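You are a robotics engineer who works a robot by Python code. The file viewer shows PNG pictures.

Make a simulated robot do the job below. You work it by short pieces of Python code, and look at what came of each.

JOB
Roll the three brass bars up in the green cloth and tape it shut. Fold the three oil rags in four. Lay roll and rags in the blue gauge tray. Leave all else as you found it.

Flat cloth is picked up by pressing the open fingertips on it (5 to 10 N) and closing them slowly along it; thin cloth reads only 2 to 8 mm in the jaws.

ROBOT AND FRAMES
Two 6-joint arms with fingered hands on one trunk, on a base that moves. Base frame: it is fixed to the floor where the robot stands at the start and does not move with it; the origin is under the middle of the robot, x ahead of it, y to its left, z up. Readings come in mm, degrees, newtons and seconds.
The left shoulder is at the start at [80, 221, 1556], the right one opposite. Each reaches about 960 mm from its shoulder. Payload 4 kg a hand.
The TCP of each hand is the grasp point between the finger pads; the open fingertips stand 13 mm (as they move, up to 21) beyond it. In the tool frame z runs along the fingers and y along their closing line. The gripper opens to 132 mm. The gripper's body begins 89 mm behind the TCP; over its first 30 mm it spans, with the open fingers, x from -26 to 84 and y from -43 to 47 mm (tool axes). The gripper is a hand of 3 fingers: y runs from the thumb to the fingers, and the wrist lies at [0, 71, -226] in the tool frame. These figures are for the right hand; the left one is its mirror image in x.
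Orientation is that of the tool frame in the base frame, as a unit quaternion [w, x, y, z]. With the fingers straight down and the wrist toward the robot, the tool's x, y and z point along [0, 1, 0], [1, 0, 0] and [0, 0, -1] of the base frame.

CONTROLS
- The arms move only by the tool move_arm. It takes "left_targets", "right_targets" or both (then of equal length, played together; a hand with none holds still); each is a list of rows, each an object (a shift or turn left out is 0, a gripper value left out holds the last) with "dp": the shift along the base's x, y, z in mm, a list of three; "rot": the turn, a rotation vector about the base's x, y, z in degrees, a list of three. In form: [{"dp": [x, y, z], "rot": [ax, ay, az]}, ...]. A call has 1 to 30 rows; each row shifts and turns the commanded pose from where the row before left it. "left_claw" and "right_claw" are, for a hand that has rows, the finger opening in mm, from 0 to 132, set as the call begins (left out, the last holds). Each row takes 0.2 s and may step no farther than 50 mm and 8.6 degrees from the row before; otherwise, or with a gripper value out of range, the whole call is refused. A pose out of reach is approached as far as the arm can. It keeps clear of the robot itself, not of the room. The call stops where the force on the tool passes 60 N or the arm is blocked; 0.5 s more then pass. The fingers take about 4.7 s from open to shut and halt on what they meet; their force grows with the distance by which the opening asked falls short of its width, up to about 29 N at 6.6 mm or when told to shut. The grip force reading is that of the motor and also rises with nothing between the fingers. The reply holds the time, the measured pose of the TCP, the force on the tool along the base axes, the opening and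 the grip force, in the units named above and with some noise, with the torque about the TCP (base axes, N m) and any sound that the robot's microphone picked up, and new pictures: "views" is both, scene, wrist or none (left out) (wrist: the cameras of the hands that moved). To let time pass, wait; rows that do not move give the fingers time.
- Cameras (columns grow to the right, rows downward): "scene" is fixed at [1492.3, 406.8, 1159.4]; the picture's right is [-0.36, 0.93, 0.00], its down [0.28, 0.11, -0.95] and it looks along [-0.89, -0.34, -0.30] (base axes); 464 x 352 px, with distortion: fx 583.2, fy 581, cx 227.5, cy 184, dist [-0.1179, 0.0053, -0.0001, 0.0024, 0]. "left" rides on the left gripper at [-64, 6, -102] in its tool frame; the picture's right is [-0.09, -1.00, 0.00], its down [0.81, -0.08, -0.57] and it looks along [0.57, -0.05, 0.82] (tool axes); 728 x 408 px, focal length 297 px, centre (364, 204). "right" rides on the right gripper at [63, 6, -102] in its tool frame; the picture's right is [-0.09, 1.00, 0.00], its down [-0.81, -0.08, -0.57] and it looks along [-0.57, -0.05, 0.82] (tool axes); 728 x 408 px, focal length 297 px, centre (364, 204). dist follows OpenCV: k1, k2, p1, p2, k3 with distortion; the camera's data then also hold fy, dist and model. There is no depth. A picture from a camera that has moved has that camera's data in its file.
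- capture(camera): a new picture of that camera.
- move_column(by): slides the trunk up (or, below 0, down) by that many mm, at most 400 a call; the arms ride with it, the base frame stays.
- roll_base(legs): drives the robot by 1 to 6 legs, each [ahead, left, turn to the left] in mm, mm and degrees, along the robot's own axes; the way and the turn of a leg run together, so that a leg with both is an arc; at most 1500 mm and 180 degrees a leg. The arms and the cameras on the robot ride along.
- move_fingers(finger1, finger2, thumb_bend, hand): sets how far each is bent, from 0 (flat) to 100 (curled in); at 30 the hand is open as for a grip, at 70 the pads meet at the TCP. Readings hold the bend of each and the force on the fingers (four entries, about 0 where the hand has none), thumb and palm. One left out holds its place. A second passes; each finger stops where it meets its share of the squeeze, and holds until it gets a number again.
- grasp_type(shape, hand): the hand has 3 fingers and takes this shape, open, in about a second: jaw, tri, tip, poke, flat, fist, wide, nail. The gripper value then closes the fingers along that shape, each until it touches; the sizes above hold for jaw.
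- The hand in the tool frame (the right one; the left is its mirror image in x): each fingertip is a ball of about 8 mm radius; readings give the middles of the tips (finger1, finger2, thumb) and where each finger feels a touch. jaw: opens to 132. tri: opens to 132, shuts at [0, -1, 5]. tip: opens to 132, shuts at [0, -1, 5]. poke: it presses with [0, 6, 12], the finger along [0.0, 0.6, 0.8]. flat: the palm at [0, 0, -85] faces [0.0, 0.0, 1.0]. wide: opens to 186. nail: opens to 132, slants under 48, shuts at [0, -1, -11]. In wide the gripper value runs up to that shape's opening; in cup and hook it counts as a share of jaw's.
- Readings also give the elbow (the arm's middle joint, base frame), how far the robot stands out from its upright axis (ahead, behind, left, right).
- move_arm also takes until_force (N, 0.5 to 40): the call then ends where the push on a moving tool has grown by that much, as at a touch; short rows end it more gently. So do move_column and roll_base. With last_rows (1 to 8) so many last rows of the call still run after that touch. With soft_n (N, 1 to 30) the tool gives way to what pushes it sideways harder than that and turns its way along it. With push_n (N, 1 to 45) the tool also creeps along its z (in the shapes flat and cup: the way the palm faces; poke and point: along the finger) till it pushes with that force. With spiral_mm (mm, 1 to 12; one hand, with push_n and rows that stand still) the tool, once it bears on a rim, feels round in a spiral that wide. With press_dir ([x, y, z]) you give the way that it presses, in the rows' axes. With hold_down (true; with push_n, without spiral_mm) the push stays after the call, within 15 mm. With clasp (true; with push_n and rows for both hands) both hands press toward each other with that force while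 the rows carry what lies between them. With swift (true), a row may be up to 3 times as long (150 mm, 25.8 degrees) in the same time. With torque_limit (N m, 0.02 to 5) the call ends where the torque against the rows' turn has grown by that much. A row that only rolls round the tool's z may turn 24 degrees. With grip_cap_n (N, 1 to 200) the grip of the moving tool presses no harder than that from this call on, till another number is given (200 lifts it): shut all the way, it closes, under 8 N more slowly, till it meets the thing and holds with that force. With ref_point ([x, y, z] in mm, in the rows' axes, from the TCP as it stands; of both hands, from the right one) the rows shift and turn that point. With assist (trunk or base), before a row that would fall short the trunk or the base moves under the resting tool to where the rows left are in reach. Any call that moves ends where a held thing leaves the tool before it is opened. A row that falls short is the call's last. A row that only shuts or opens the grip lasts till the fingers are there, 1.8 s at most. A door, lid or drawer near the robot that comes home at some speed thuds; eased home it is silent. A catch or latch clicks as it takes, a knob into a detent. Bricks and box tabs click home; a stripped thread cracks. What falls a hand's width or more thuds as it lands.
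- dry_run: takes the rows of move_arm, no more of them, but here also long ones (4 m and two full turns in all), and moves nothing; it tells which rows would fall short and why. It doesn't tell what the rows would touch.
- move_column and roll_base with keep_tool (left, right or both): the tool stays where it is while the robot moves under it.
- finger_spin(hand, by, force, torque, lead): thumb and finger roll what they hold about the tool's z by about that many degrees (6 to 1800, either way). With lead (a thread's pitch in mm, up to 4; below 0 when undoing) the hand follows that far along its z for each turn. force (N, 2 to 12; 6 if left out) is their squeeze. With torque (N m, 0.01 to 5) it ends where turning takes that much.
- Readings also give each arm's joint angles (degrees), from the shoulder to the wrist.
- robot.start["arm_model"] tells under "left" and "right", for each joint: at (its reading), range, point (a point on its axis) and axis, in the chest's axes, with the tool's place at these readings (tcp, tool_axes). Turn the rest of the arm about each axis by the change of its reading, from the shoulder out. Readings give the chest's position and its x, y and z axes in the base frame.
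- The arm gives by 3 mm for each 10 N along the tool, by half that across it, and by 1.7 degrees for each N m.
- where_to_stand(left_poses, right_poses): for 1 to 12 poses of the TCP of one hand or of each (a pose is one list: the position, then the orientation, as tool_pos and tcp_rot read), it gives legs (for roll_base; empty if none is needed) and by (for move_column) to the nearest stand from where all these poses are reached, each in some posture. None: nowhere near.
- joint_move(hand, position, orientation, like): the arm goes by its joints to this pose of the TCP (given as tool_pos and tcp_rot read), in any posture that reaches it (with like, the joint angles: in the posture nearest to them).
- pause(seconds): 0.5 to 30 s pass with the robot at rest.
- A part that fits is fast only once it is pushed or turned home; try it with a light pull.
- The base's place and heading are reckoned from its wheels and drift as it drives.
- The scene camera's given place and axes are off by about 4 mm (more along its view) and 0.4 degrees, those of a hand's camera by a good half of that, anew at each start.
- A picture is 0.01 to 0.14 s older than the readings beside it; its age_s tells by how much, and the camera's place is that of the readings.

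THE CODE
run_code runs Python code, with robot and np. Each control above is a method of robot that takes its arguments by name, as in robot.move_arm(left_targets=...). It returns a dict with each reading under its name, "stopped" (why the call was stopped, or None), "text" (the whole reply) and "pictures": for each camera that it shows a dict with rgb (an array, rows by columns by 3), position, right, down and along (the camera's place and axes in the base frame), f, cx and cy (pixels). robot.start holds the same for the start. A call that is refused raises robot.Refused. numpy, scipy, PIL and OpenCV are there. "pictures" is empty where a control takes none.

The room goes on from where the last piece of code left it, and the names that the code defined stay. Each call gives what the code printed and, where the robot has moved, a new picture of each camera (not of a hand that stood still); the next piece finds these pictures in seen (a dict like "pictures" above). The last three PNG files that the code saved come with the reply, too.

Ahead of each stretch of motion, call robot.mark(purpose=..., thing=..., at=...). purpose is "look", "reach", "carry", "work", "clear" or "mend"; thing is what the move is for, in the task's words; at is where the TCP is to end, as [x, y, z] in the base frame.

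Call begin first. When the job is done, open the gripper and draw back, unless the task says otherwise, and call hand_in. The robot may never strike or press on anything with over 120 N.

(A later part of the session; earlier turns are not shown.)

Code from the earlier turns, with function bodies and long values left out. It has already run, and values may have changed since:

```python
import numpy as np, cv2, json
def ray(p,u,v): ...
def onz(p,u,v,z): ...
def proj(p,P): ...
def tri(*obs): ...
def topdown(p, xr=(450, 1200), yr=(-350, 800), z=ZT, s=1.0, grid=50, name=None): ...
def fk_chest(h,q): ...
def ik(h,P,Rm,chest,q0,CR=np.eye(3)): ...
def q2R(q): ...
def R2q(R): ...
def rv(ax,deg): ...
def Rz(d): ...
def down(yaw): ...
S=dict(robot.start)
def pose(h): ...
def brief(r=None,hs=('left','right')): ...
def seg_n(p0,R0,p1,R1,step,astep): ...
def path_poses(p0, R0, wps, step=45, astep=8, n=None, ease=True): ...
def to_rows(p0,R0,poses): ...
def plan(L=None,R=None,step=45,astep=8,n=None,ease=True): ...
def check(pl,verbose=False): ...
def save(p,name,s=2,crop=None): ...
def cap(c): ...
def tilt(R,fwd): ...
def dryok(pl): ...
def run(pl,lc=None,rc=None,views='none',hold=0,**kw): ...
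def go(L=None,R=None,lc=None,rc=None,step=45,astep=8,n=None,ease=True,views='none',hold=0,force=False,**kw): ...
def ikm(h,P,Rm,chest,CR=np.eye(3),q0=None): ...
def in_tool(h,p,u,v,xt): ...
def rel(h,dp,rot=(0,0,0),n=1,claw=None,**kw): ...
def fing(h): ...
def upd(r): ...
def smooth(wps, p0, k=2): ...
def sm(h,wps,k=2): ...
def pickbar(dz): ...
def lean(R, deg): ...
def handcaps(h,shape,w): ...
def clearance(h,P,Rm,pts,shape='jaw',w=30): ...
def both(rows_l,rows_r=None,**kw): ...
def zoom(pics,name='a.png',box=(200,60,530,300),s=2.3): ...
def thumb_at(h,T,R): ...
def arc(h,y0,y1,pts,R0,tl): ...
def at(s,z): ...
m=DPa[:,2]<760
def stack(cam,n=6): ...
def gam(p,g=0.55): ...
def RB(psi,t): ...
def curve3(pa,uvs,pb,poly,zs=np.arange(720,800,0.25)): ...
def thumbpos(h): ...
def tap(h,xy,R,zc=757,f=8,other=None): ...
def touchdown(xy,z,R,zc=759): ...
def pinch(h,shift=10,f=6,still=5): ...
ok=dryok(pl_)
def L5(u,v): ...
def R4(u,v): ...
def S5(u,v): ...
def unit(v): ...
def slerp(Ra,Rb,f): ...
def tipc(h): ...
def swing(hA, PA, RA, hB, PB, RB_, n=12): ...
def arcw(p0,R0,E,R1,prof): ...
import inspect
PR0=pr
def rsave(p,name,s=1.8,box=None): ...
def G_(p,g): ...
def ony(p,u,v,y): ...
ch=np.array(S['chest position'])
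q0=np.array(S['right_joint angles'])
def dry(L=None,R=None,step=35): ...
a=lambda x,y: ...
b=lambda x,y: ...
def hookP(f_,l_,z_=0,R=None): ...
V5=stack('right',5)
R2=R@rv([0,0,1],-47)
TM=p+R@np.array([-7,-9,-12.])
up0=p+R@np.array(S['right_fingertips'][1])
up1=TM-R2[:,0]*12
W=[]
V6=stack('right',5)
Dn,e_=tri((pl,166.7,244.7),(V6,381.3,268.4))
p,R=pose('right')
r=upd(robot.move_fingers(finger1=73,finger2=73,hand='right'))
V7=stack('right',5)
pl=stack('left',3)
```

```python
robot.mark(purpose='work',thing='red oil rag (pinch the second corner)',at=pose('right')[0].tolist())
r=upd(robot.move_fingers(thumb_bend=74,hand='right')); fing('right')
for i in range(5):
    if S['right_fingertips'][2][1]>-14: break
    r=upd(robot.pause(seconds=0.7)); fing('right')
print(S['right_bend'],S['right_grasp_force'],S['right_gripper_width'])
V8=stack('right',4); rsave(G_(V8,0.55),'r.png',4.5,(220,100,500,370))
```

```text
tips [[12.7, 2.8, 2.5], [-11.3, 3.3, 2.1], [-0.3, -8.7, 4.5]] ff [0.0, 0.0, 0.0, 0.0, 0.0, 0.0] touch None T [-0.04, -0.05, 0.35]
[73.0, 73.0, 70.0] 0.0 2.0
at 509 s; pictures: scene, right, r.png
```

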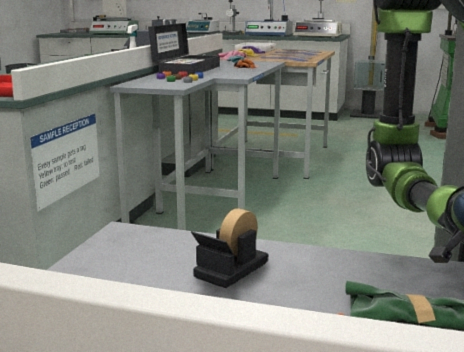

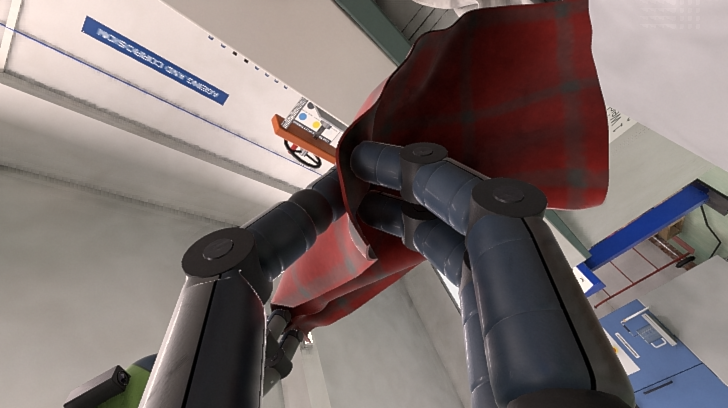

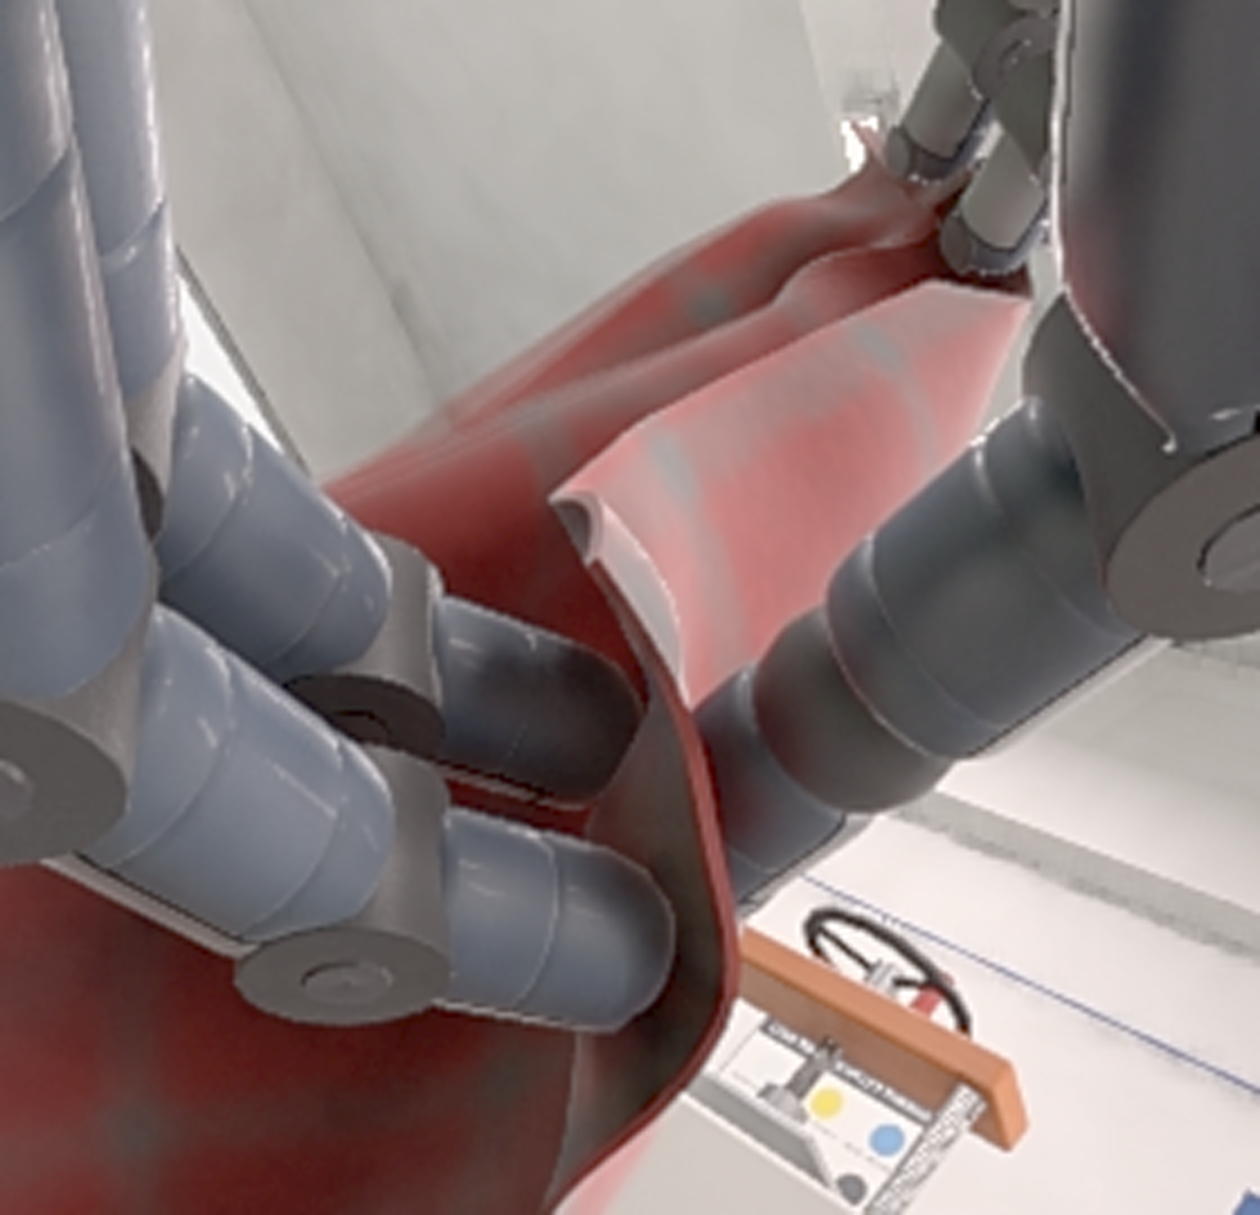

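```python
r=rel('right',[0,0,0],n=3,claw=0); brief(r); fing('right')
V8=stack('right',4); rsave(G_(V8,0.55),'r.png',4.5,(220,100,500,370))
```

```text
>> ['left_mean force: [1.32, 0.82, -0.96]', 'right_mean force: [0.51, -2.7, 0.92]']
t 512.7 stopped: None base [181.9, 527.0, 0.2] chest [184.5, 525.5, 1204.2]
  left [ 814.6  579.9 1035.1] z [0.14, 0.61, -0.78] y [-0.86, -0.32, -0.41] F [1.3, 0.8, -1.0] w 0.0 g 28.5 q [-36, 46, 0, 89, -70, -98, -166]
  right [789.5 506.2 868. ] z [0.89, 0.44, -0.08] y [-0.35, 0.59, -0.73] F [0.5, -2.6, 0.9] w 0.0 g 28.7 q [-25, -8, 0, 105, -125, -31, -15]
   tips [[12.1, 2.2, 5.6], [-12.4, 1.3, 3.4], [-0.3, -5.9, 2.4]] ff [0.0, 0.0, 0.0, 0.0, 0.1, 0.0] touch None T [-0.03, -0.08, 0.31]
at 514 s; pictures: scene, r.png
```

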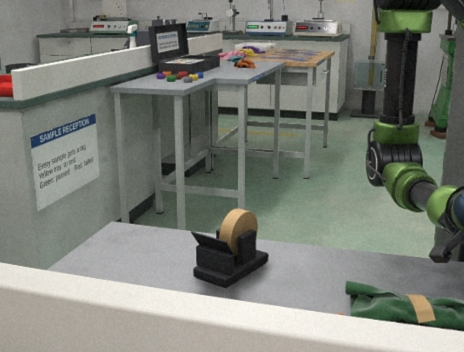

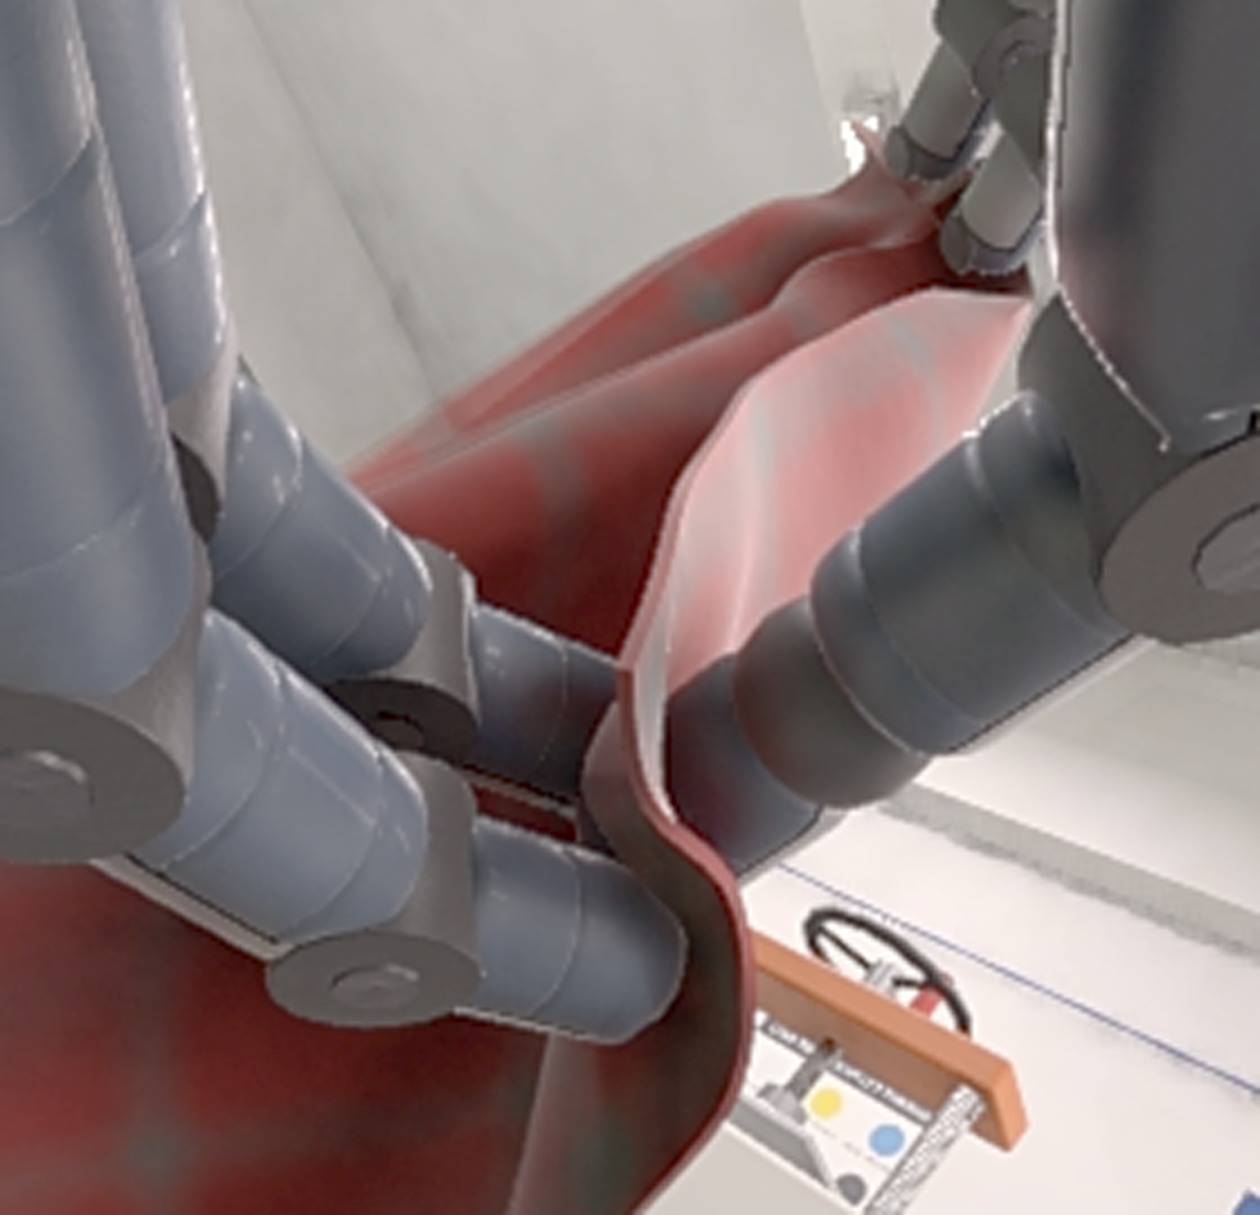

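```python
for x,y in [(120,170),(200,322),(380,435),(425,490),(545,485),(622,545)]: print(onz(PR0,430-x/7-.5,270-y/7-.5,722).round())
RLf=tilt(down(-177),8); RRf=rv([1,0,0],33)@tilt(down(180),8)
PA=np.array([885,550,985.]); PB=np.array([885,360,973.])
WA,WB=swing('left',PA,RLf,'right',PB,RRf,n=16)
print(dry(L=WA,R=WB,step=25))
pl_=plan(WA,WB,25); print(check(pl_,verbose=True))
```

```text
[892. 705. 722.]
[896. 629. 722.]
[922. 578. 722.]
[925. 558. 722.]
[948. 555. 722.]
[956. 533. 722.]
(10, ["right hand would fall short: row 3, 4, 5 (row 3: the arm can't take that pose from this posture; short by 18.0 mm and 5.0 degrees; another posture of the arm reaches the last pose; with assist the rob"])
left 0 [ 818.  578. 1033.] [ -35.   46.    0.   89.  -67.  -97. -165.]
left 1 [ 826.  575. 1028.] [ -34.   46.    0.   90.  -62.  -97. -165.]
left 2 [ 834.  572. 1023.] [ -32.   46.    0.   91.  -56.  -97. -165.]
left 3 [ 842.  568. 1018.] [ -31.   46.    0.   91.  -50.  -96. -165.]
left 4 [ 849.  565. 1012.] [ -29.   46.    0.   92.  -44.  -96. -165.]
left 5 [ 857.  562. 1007.] [ -27.   47.    0.   92.  -38.  -95. -164.]
left 6 [ 865.  558. 1002.] [ -26.   47.    0.   92.  -32.  -95. -164.]
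left 7 [873. 555. 997.] [ -24.   47.    0.   91.  -26.  -94. -164.]
left 8 [880. 552. 992.] [ -22.   47.    0.   91.  -20.  -92. -164.]
left 9 [884. 550. 989.] [ -21.   47.    0.   90.  -17.  -92. -164.]
right 0 [794. 495. 870.] [ -22.   -8.    0.  107. -120.  -25.  -19.]
right 1 [803. 473. 875.] [-16.  -7.   0. 112. -94. -13. -45.]
right 2 [812. 452. 882.] [ -10.   -5.    0.  115.  -22.  -12. -116.]
right 3 [822. 433. 892.] [  -5.   -1.    0.  117.    9.  -24. -146.]
right 4 [832. 414. 903.] [  -1.    4.    0.  118.   18.  -37. -154.]
right 5 [843. 398. 917.] [   2.   11.    0.  117.   22.  -50. -157.]
right 6 [854. 383. 932.] [   5.   18.    0.  114.   24.  -62. -159.]
right 7 [866. 371. 949.] [   6.   26.    0.  109.   26.  -73. -159.]
right 8 [878. 361. 967.] [   7.   34.    0.  102.   27.  -82. -160.]
right 9 [884. 358. 977.] [   7.   39.    0.   98.   27.  -86. -161.]
True
at 515 s; pictures: scene
```

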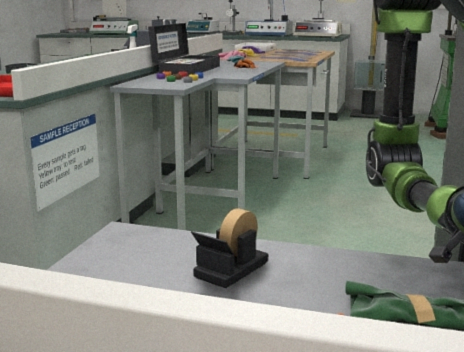

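```python
PA=np.array([893,550,985.]); PB=np.array([893,360,973.])
WA,WB=swing('left',PA,RLf,'right',PB,RRf,n=16)
R0=pose('right')[1]; RM=Rz(62)@tilt(down(90),62)@rv([0,0,1],-8)
WB2=[]
for i,(p,R) in enumerate(WB):
    f_=(i+1)/16; tip=p+R@[0,0,4.5]
    Rf=slerp(R0,RM,f_/0.5) if f_<0.5 else slerp(RM,RRf,(f_-0.5)/0.5)
    WB2.append((tip-Rf@[0,0,4.5],Rf))
pl_={'left':WA,'right':WB2}
print(dryok(pl_)); check({'right':WB2},verbose=True)
rows=to_rows(*pose('right'),WB2); print(max(np.linalg.norm(r_['rot']) for r_ in rows),max(np.linalg.norm(r_['dp']) for r_ in rows))
```

```text
True
right 0 [795. 493. 870.] [ -21.   -8.    0.  108. -113.  -22.  -23.]
right 1 [801. 479. 873.] [-16.  -7.   0. 112. -86. -14. -46.]
right 2 [807. 467. 877.] [-12.  -6.   0. 114. -34. -12. -94.]
right 3 [813. 454. 881.] [  -8.   -3.    0.  115.   -0.  -19. -125.]
right 4 [820. 442. 887.] [  -4.   -0.    0.  116.   14.  -28. -136.]
right 5 [826. 431. 892.] [   0.    4.    0.  115.   22.  -38. -140.]
right 6 [833. 420. 899.] [   3.    8.    0.  114.   27.  -47. -141.]
right 7 [839. 410. 905.] [   6.   12.    0.  111.   31.  -56. -141.]
right 8 [846. 401. 913.] [   7.   16.    0.  110.   31.  -60. -144.]
right 9 [852. 392. 921.] [   7.   19.    0.  109.   31.  -65. -146.]
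right 10 [859. 384. 930.] [   8.   22.    0.  107.   31.  -69. -149.]
right 11 [866. 377. 938.] [   8.   26.    0.  105.   30.  -72. -151.]
right 12 [872. 371. 948.] [   8.   29.    0.  103.   30.  -76. -154.]
right 13 [879. 366. 957.] [   8.   33.    0.  101.   29.  -79. -156.]
right 14 [886. 361. 967.] [   7.   36.    0.   98.   28.  -82. -159.]
right 15 [892. 358. 977.] [   7.   39.    0.   96.   27.  -85. -161.]
6.215203264035289 14.906922485650055
at 515 s; pictures: scene
```

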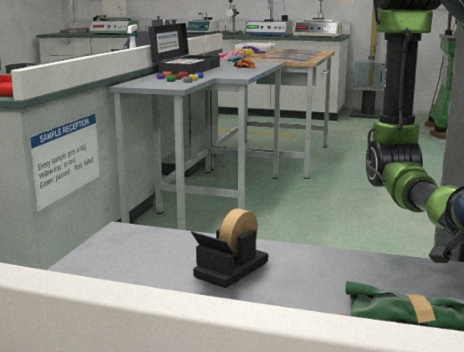

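```python
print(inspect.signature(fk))
ch=np.array(S['chest position']); CR=np.array(S['chest axes']).T
q0=np.array(S['right_joint angles'],float); q1=np.array([7,39,0,96,27,-85,-161.]); q1,_=ik('right',WB[-1][0],RRf,ch,q1,CR)
n=20; WA,WB=swing('left',PA,RLf,'right',PB,RRf,n=n); WB2=[]
Rerr=pose('right')[1]@fk('right',q0,ch,CR)[1].T
for i,(p,R) in enumerate(WB):
    f_=(i+1)/n; tip=p+R@[0,0,4.5]
    Rf=slerp(Rerr,np.eye(3),f_)@fk('right',q0+(q1-q0)*f_,ch,CR)[1]
    WB2.append((tip-Rf@[0,0,4.5],Rf))
pl_={'left':WA,'right':WB2}
ok=dryok(pl_); print(ok); check({'right':WB2},verbose=True)
rows=to_rows(*pose('right'),WB2); m=max(np.linalg.norm(r_['rot']) for r_ in rows); print(m)
if ok and m<8.5:
    robot.mark(purpose='work',thing='red oil rag (spread it)',at=PB.tolist())
    r=run(pl_,hold=3); brief(r)
    pl=stack('left',3); pr=stack('right',3); ps=stack('scene',3)
    save(pl,'l.png',1.5); save(pr,'r.png',1.5); save(ps,'s.png',2)
```

```text
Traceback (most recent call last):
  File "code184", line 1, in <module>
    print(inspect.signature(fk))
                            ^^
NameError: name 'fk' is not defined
at 515 s; pictures: none, as the robot has not moved
```

```python
ch=np.array(S['chest position']); CR=np.array(S['chest axes']).T
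def fkR(h,q): return CR@fk_chest(h,q)[1]
q0=np.array(S['right_joint angles'],float); q1=np.array([7,39,0,96,27,-85,-161.]); q1,_=ik('right',WB[-1][0],RRf,ch,q1,CR)
n=20; WA,WB=swing('left',PA,RLf,'right',PB,RRf,n=n); WB2=[]
Rerr=pose('right')[1]@fkR('right',q0).T
for i,(p,R) in enumerate(WB):
    f_=(i+1)/n; tip=p+R@[0,0,4.5]
    Rf=slerp(Rerr,np.eye(3),f_)@fkR('right',q0+(q1-q0)*f_)
    WB2.append((tip-Rf@[0,0,4.5],Rf))
pl_={'left':WA,'right':WB2}
ok=dryok(pl_); print(ok); check({'right':WB2},verbose=True)
rows=to_rows(*pose('right'),WB2); m=max(np.linalg.norm(r_['rot']) for r_ in rows); print(m)
if ok and m<8.5:
    robot.mark(purpose='work',thing='red oil rag (spread it)',at=PB.tolist())
    r=run(pl_,hold=3); brief(r)
    pl=stack('left',3); pr=stack('right',3); ps=stack('scene',3)
    save(pl,'l.png',1.5); save(pr,'r.png',1.5); save(ps,'s.png',2)
```

```text
DRY: ['right hand would fall short: row 8, 9, 10 (row 8: the arm would meet the other arm; short by 9.0 mm and 4.0 degrees; another posture of the arm reaches the last pose; with assist the robot looks for a place from which the rows are in reach)']
False
right 0 [794. 496. 870.] [ -27.   -6.    0.  104. -117.  -38.  -23.]
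right 1 [798. 486. 872.] [ -29.   -5.    0.  105. -110.  -44.  -30.]
right 2 [803. 476. 874.] [ -30.   -4.    0.  105. -104.  -49.  -38.]
right 3 [807. 466. 877.] [-31.  -2.   0. 106. -97. -54. -45.]
right 4 [812. 457. 881.] [-31.  -0.   0. 108. -91. -58. -52.]
right 5 [817. 447. 885.] [-31.   2.   0. 110. -84. -62. -59.]
right 6 [822. 438. 890.] [-29.   4.   0. 111. -77. -65. -67.]
right 7 [827. 430. 895.] [-28.   7.   0. 113. -70. -68. -75.]
right 8 [832. 421. 900.] [-25.   9.   0. 114. -63. -71. -82.]
right 9 [838. 413. 906.] [-22.  12.   0. 116. -55. -74. -90.]
right 10 [843. 405. 912.] [-19.  15.   0. 116. -47. -76. -98.]
right 11 [848. 398. 919.] [ -16.   18.    0.  116.  -39.  -79. -105.]
right 12 [854. 391. 925.] [ -12.   20.    0.  116.  -31.  -81. -112.]
right 13 [859. 385. 932.] [  -8.   23.    0.  114.  -22.  -83. -118.]
right 14 [865. 379. 939.] [  -5.   26.    0.  112.  -14.  -85. -125.]
right 15 [870. 373. 946.] [  -2.   29.    0.  110.   -5.  -85. -131.]
right 16 [876. 369. 954.] [   1.   32.    0.  107.    3.  -86. -138.]
right 17 [881. 364. 961.] [   3.   34.    0.  103.   11.  -86. -145.]
right 18 [887. 361. 969.] [   5.   37.    0.  100.   19.  -85. -153.]
right 19 [892. 358. 977.] [   7.   39.    0.   96.   27.  -85. -161.]
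8.972532821338657
at 515 s; pictures: scene
```

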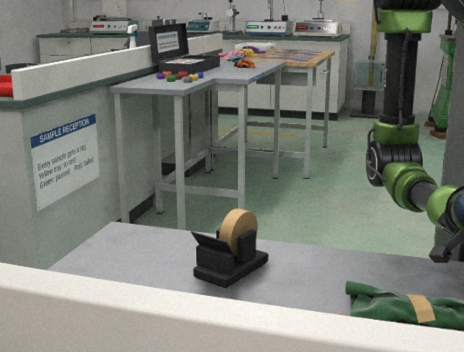

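```python
WB3=[]
for (p,R),(p2,R2_) in zip(WB,WB2):
    tip=p+R@[0,0,4.5]; Rf=slerp(R,R2_,0.45); WB3.append((tip-Rf@[0,0,4.5],Rf))
pl_={'left':WA,'right':WB3}
ok=dryok(pl_); print(ok); check({'right':WB3},verbose=True)
rows=to_rows(*pose('right'),WB3); m=max(np.linalg.norm(r_['rot']) for r_ in rows); print(m)
if ok and m<8.5:
    robot.mark(purpose='work',thing='red oil rag (spread it)',at=PB.tolist())
    r=run(pl_,hold=3); brief(r)
    pl=stack('left',3); pr=stack('right',3); ps=stack('scene',3)
    save(pl,'l.png',1.5); save(pr,'r.png',1.5); save(ps,'s.png',2)
```

```text
True
right 0 [794. 496. 870.] [ -25.   -7.    0.  106. -119.  -31.  -21.]
right 1 [798. 485. 872.] [ -24.   -7.    0.  108. -111.  -30.  -29.]
right 2 [803. 475. 874.] [ -23.   -7.    0.  110. -101.  -30.  -38.]
right 3 [808. 465. 878.] [-22.  -6.   0. 112. -91. -30. -49.]
right 4 [813. 456. 881.] [-21.  -5.   0. 114. -79. -30. -61.]
right 5 [817. 446. 885.] [-19.  -4.   0. 116. -67. -32. -73.]
right 6 [822. 437. 890.] [-18.  -2.   0. 117. -55. -35. -85.]
right 7 [827. 428. 895.] [-16.  -0.   0. 119. -44. -38. -97.]
right 8 [833. 420. 900.] [ -13.    2.    0.  120.  -34.  -43. -106.]
right 9 [838. 412. 906.] [ -11.    5.    0.  120.  -25.  -48. -115.]
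right 10 [843. 404. 912.] [  -8.    8.    0.  120.  -18.  -53. -122.]
right 11 [848. 397. 918.] [  -6.   12.    0.  119.  -11.  -58. -128.]
right 12 [854. 390. 925.] [  -4.   15.    0.  118.   -5.  -64. -133.]
right 13 [859. 384. 932.] [  -1.   19.    0.  116.    1.  -68. -137.]
right 14 [865. 378. 939.] [   1.   23.    0.  113.    6.  -72. -141.]
right 15 [870. 373. 946.] [   2.   26.    0.  110.   11.  -76. -145.]
right 16 [876. 368. 954.] [   4.   30.    0.  107.   15.  -79. -149.]
right 17 [881. 364. 961.] [   5.   33.    0.  103.   19.  -81. -153.]
right 18 [887. 361. 969.] [   6.   36.    0.  100.   23.  -83. -157.]
right 19 [892. 358. 977.] [   7.   39.    0.   96.   27.  -85. -161.]
4.747752566632218
  >> ['left_mean force: [-0.09, -0.05, -0.31]', 'right_mean force: [-1.72, 0.84, 0.06]']
t 519.7 stopped: None base [181.9, 527.0, 0.2] chest [186.1, 525.4, 1204.2]
  left [892.8 549.5 989.4] z [0.14, -0.0, -0.99] y [-0.99, -0.06, -0.14] F [-0.2, 0.3, -0.2] w 0.0 g 28.9 q [-21, 48, 0, 89, -17, -92, -164]
  right [892.8 356.9 977.5] z [0.14, 0.54, -0.83] y [-0.99, 0.08, -0.12] F [-2.0, 0.5, 0.0] w 0.0 g 29.2 q [7, 39, 0, 97, 27, -86, -161]
at 521 s; pictures: scene, right, left, l.png, r.png, s.png
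```

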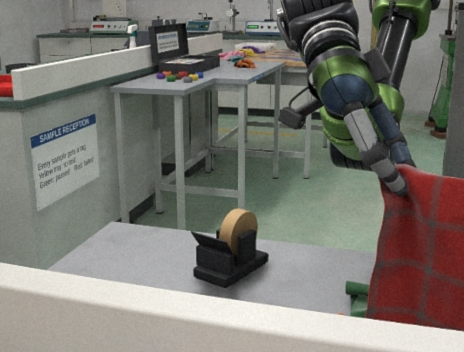

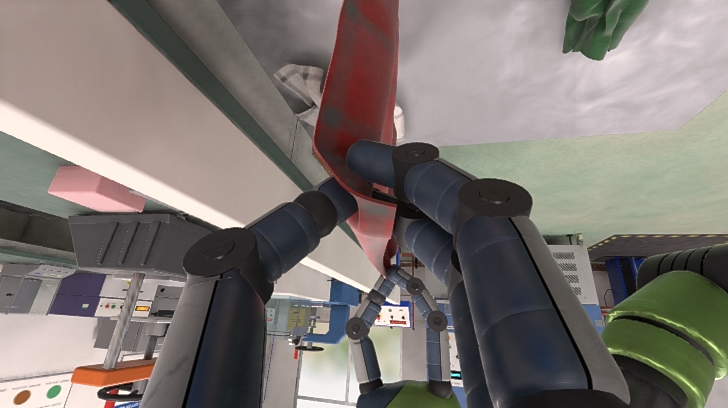

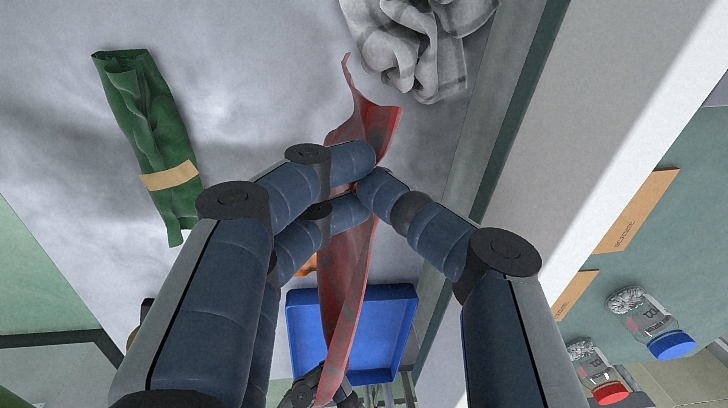

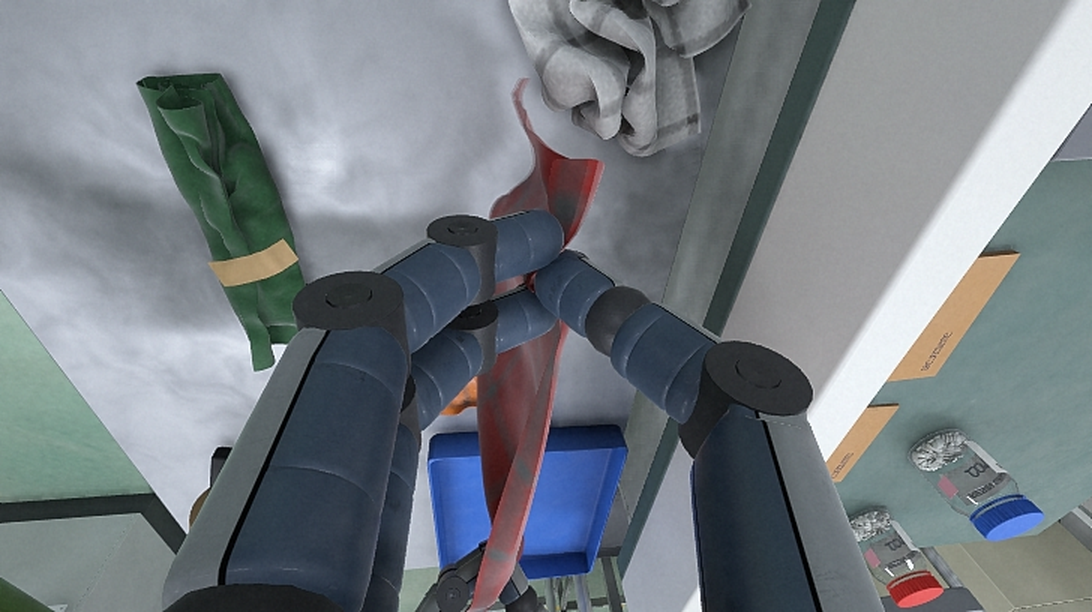

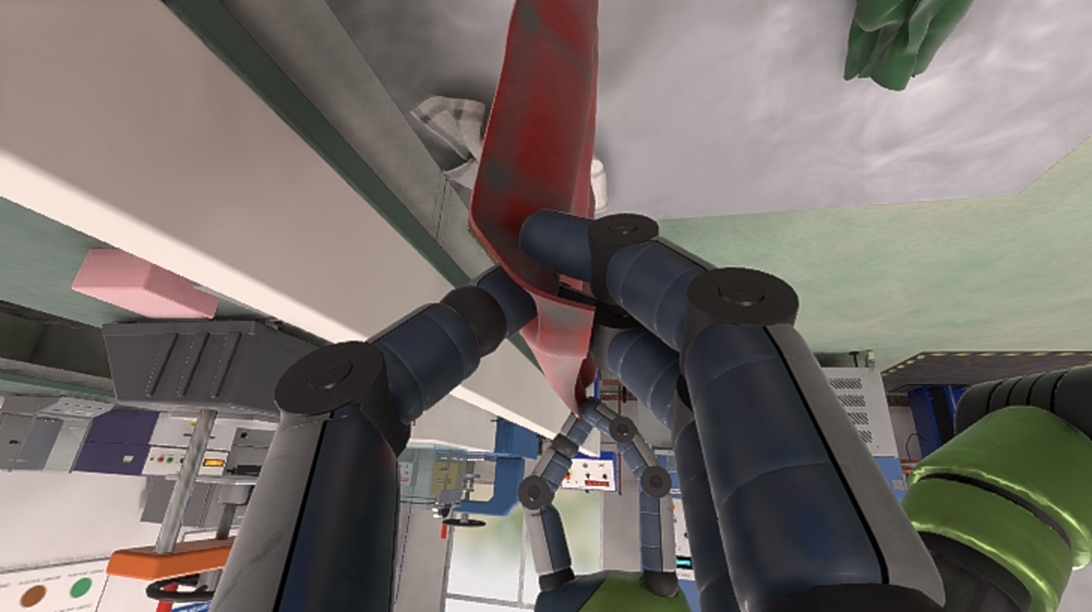

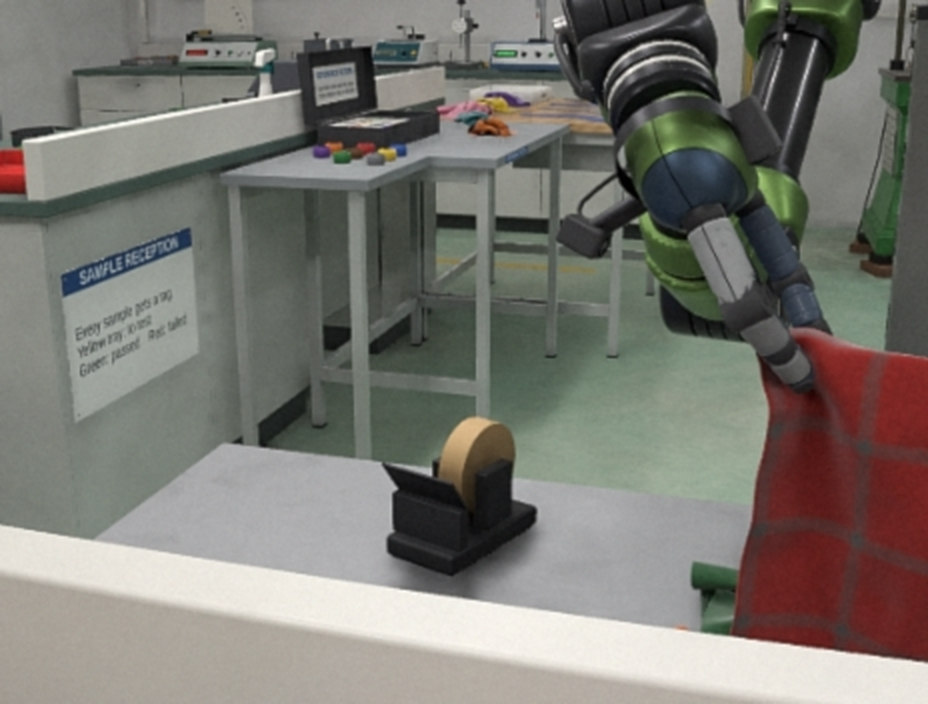

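```python
pl=stack('left',6); ps=stack('scene',8)
zoom([G_(pl,.7)],'l.png',(290,30,440,200),6); save(G_(ps,.7),'s.png',6,crop=(350,150,464,340))
for z in (730,745,760,775): print(z,onz(pl,349,52,z).round(1), np.linalg.norm(onz(pl,349,52,z)-tipc('left')).round())
def onx(p,u,v,x):
    o,d=ray(p,u,v); return o+d*(x-o[0])/d[0]
for u_,v_ in [(432.5,223.5),(428.5,270.5),(422,316),(436,173.5),(463,177),(385,212),(367,315)]: print(u_,v_,onx(ps,u_+4,v_,890).round())
```

```text
730 [910.2 559.4 730. ] 256.0
745 [908.5 561.6 745. ] 241.0
760 [906.8 563.8 760. ] 226.0
775 [905.1 566.1 775. ] 211.0
432.5 223.5 [890. 409. 938.]
428.5 270.5 [890. 411. 884.]
422 316 [890. 411. 827.]
436 173.5 [890. 407. 992.]
463 177 [890. 434. 992.]
385 212 [890. 360. 944.]
367 315 [890. 351. 817.]
at 521 s; pictures: l.png, s.png
```

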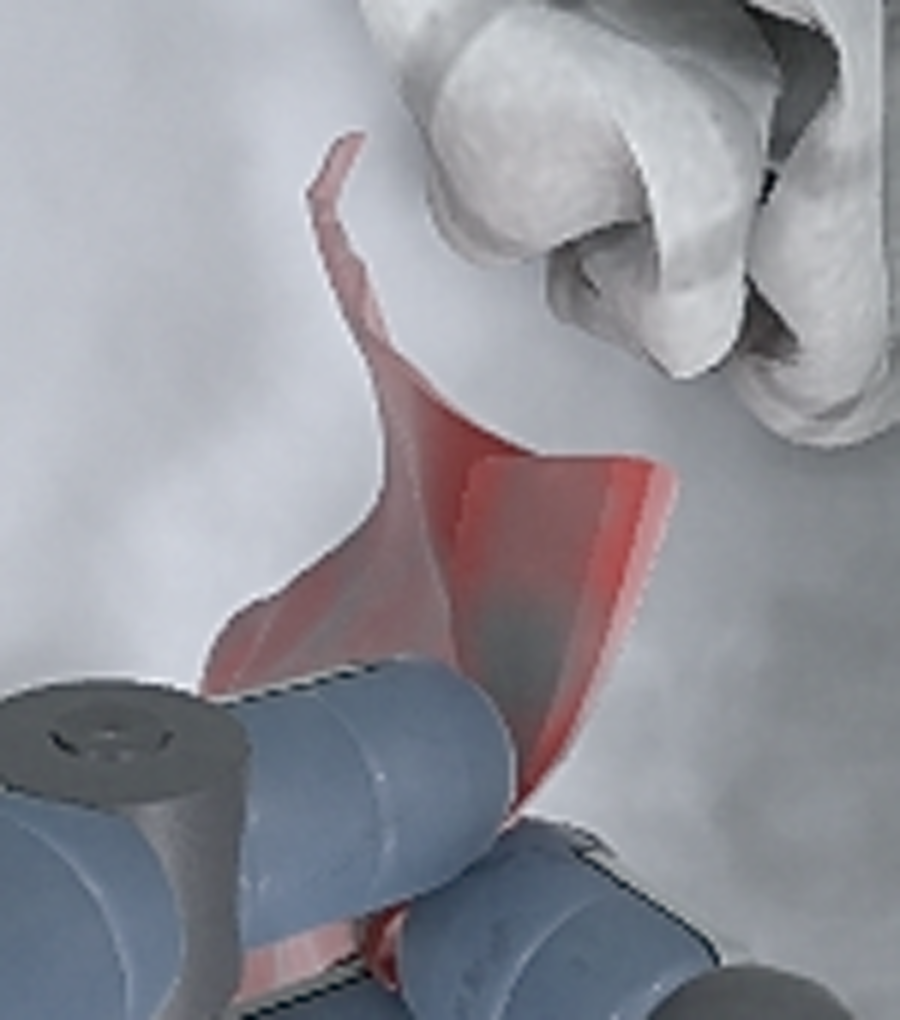

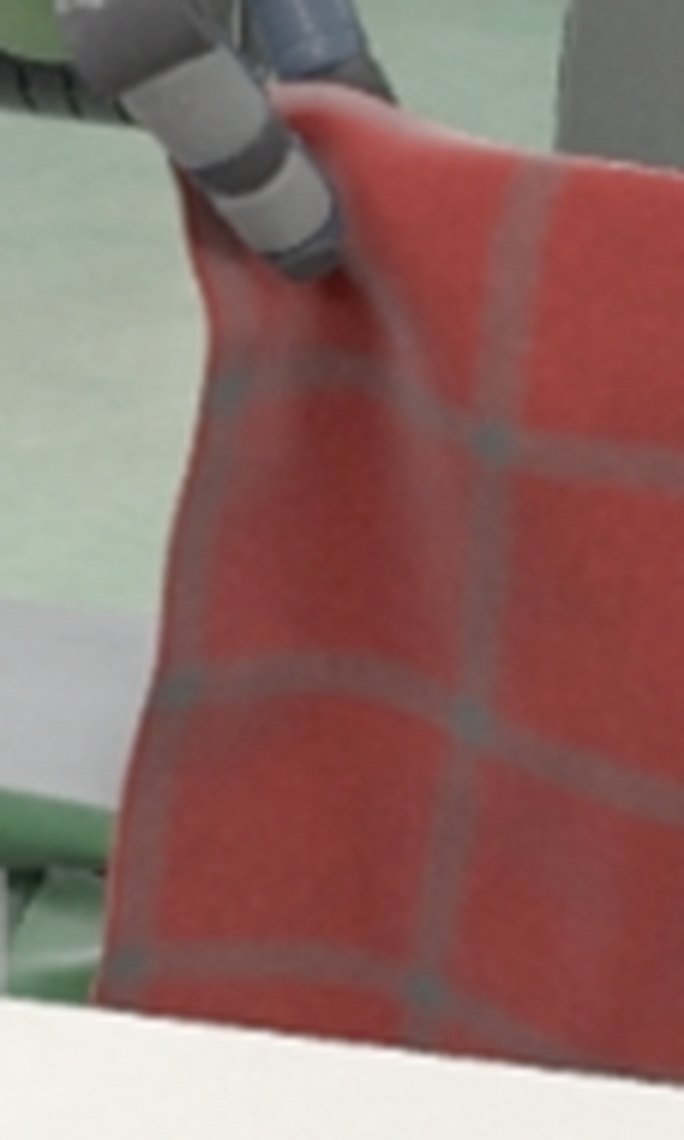

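```python
robot.mark(purpose='work',thing='red oil rag (lay the lower half)',at=[742,552,824])
prof=[(-2,18),(6,4),(20,-7),(50,-28),(90,-64),(128,-100),(158,-126)]
TL=np.array([900,553,950.]); TR=np.array([900,354.5,938.])
WL=[(TL+np.array([-a_,0,b_]),RLf) for a_,b_ in prof]; WR=[(TR+np.array([-a_,0,b_]),RRf) for a_,b_ in prof]
r=go(L=WL,R=WR,step=17,hold=2); brief(r)
pl=stack('left',4); pr=stack('right',4); ps=stack('scene',3)
save(G_(pl,.8),'l.png',1.5); save(G_(pr,.8),'r.png',1.5)
topdown(G_(pl,.8),(700,960),(300,620),z=723,s=3,grid=20,name='t.png')
```

```text
>> ['left_mean force: [-0.25, -1.83, -0.03]', 'right_mean force: [-1.64, 2.8, 0.53]']
t 524.2 stopped: None base [181.9, 527.0, 0.2] chest [184.4, 525.6, 1204.2]
  left [741.6 552.8 823.8] z [0.14, 0.0, -0.99] y [-0.99, -0.05, -0.14] F [0.0, -1.9, 0.3] w 0.0 g 29.0 q [-28, 15, 0, 114, -22, -85, -157]
  right [741.5 355.4 811.8] z [0.14, 0.54, -0.83] y [-0.99, 0.08, -0.12] F [-1.7, 3.0, 0.5] w 0.0 g 29.3 q [10, 6, 0, 118, 30, -76, -169]
at 524 s; pictures: scene, right, left, l.png, r.png, t.png
```

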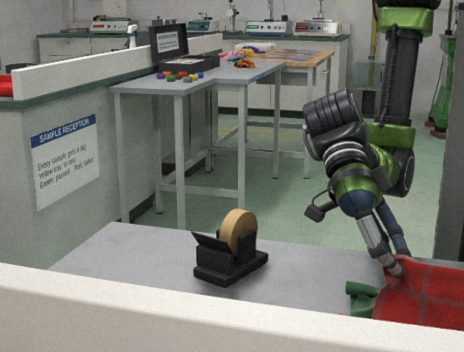

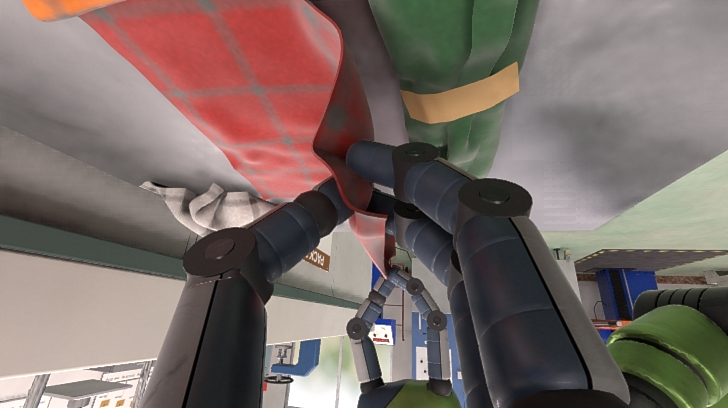

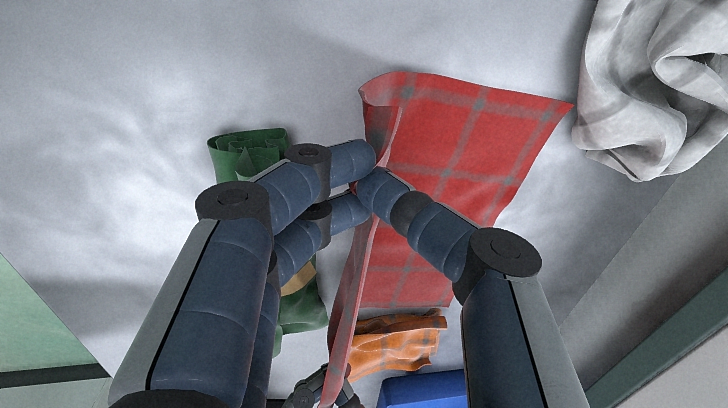

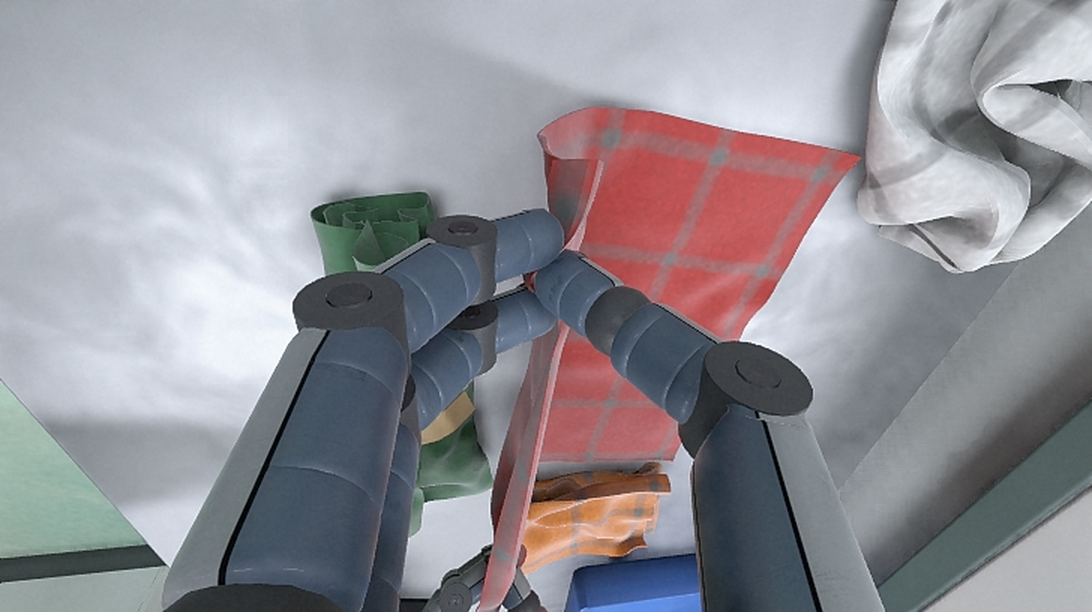

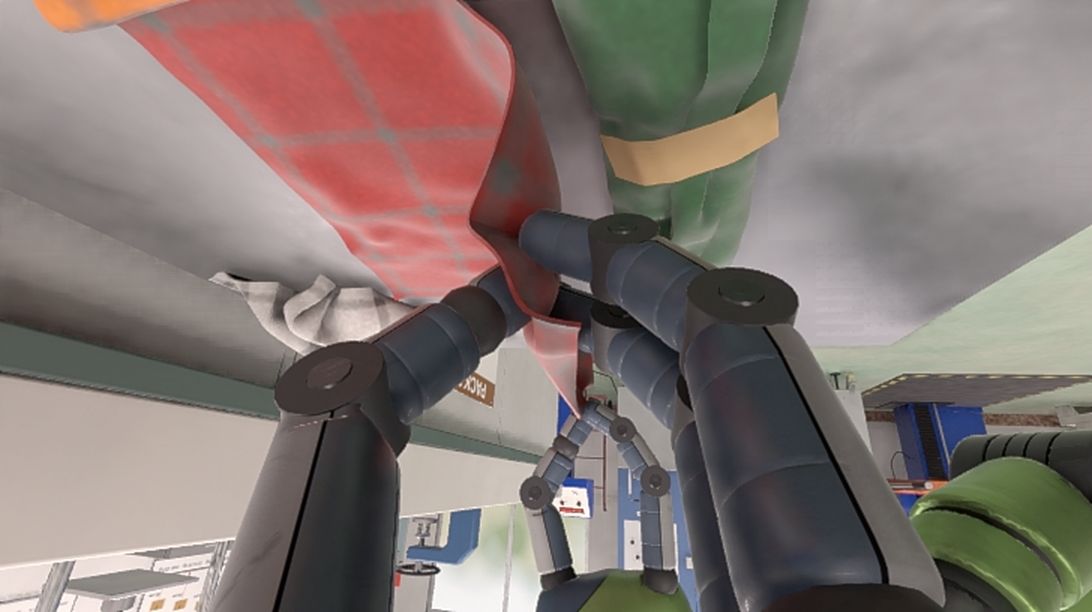

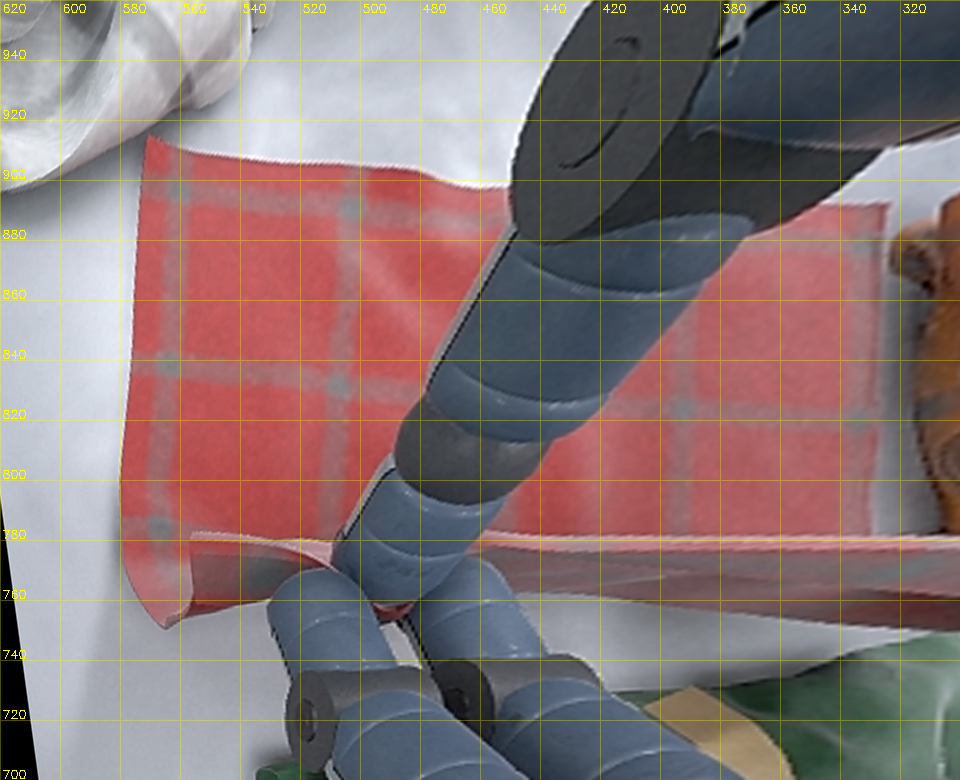

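```python
robot.mark(purpose='work',thing='red oil rag (first fold)',at=[860,546,745])
RLe=tilt(down(-175.5),6); RRe=Rz(3)@rv([1,0,0],30)@tilt(down(180),6)
WL=[(np.array([790,549,795.]),slerp(RLf,RLe,.4)),(np.array([860,546,745.]),RLe)]
WR=[(np.array([780,355,789.]),slerp(RRf,RRe,.4)),(np.array([838,352.5,748.]),RRe)]
r=go(L=WL,R=WR,step=15,hold=2); brief(r)
pl=stack('left',4); pr=stack('right',4)
save(G_(pl,.8),'l.png',1.5); save(G_(pr,.8),'r.png',1.5)
```

```text
DRY: ['right hand would fall short: row 6, 8, 10 (row 6: joint 6 at its end (1 is at the shoulder); short by 13.0 mm and 1.0 degrees; another posture of the arm reaches the last pose; with assist the robot looks for a place from which the rows are in reach)']
  IK short right 4 [786. 355. 785.] [   8.   12.    0.  106.   29.  -72. -172.] 6
  IK short right 5 [795. 354. 778.] [   8.   13.    0.  103.   29.  -71. -172.] 9
  IK short right 6 [805. 354. 771.] [   7.   14.    0.  101.   28.  -70. -172.] 13
  IK short right 7 [814. 354. 765.] [   7.   15.    0.   99.   27.  -69. -172.] 17
  IK short right 8 [824. 353. 758.] [   6.   17.    0.   96.   27.  -68. -172.] 21
  IK short right 9 [833. 353. 751.] [   6.   18.    0.   94.   26.  -67. -172.] 25
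  IK short right 10 [838. 352. 748.] [   6.   18.    0.   92.   26.  -66. -172.] 27
Traceback (most recent call last):
  File "code190", line 5, in <module>
    r=go(L=WL,R=WR,step=15,hold=2); brief(r)
  File "code9", line 28, in go
    if not dryok(pl) and not force: check(pl); raise RuntimeError('IK')
                                               ^^^^^^^^^^^^^^^^^^^^^^^^
RuntimeError: IK
at 524 s; pictures: scene
```

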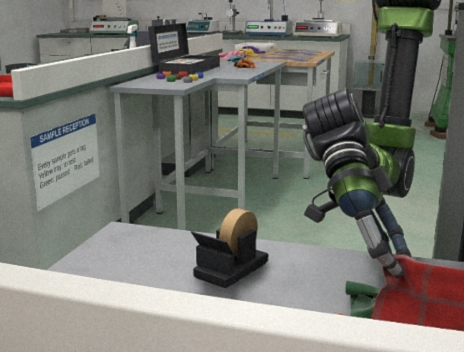

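```python
RLe=tilt(down(-181),6); RRe=Rz(-5)@rv([1,0,0],29)@tilt(down(180),6)
WL=[(np.array([790,549,795.]),slerp(RLf,RLe,.4)),(np.array([860,546,745.]),RLe)]
WR=[(np.array([780,355,789.]),slerp(RRf,RRe,.5)),(np.array([838,352.5,748.]),RRe)]
r=go(L=WL,R=WR,step=15,hold=2); brief(r)
pl=stack('left',4); pr=stack('right',4)
save(G_(pl,.8),'l.png',1.5); save(G_(pr,.8),'r.png',1.5)
```

```text
>> ['left_mean force: [-0.32, -1.34, 0.14]', 'right_mean force: [-1.19, 2.05, 0.66]']
t 527.1 stopped: None base [181.9, 527.0, 0.2] chest [185.0, 525.6, 1204.2]
  left [859.8 546.4 745.4] z [0.11, -0.0, -0.99] y [-0.99, 0.01, -0.11] F [-0.6, -1.2, 0.3] w 0.0 g 28.7 q [-22, 27, 0, 82, -16, -66, -158]
  right [838.4 351.8 747.9] z [0.15, 0.47, -0.87] y [-0.99, 0.13, -0.09] F [-1.4, 2.4, 0.9] w 0.0 g 29.1 q [6, 16, 0, 95, 23, -63, -170]
at 527 s; pictures: scene, right, left, l.png, r.png
```

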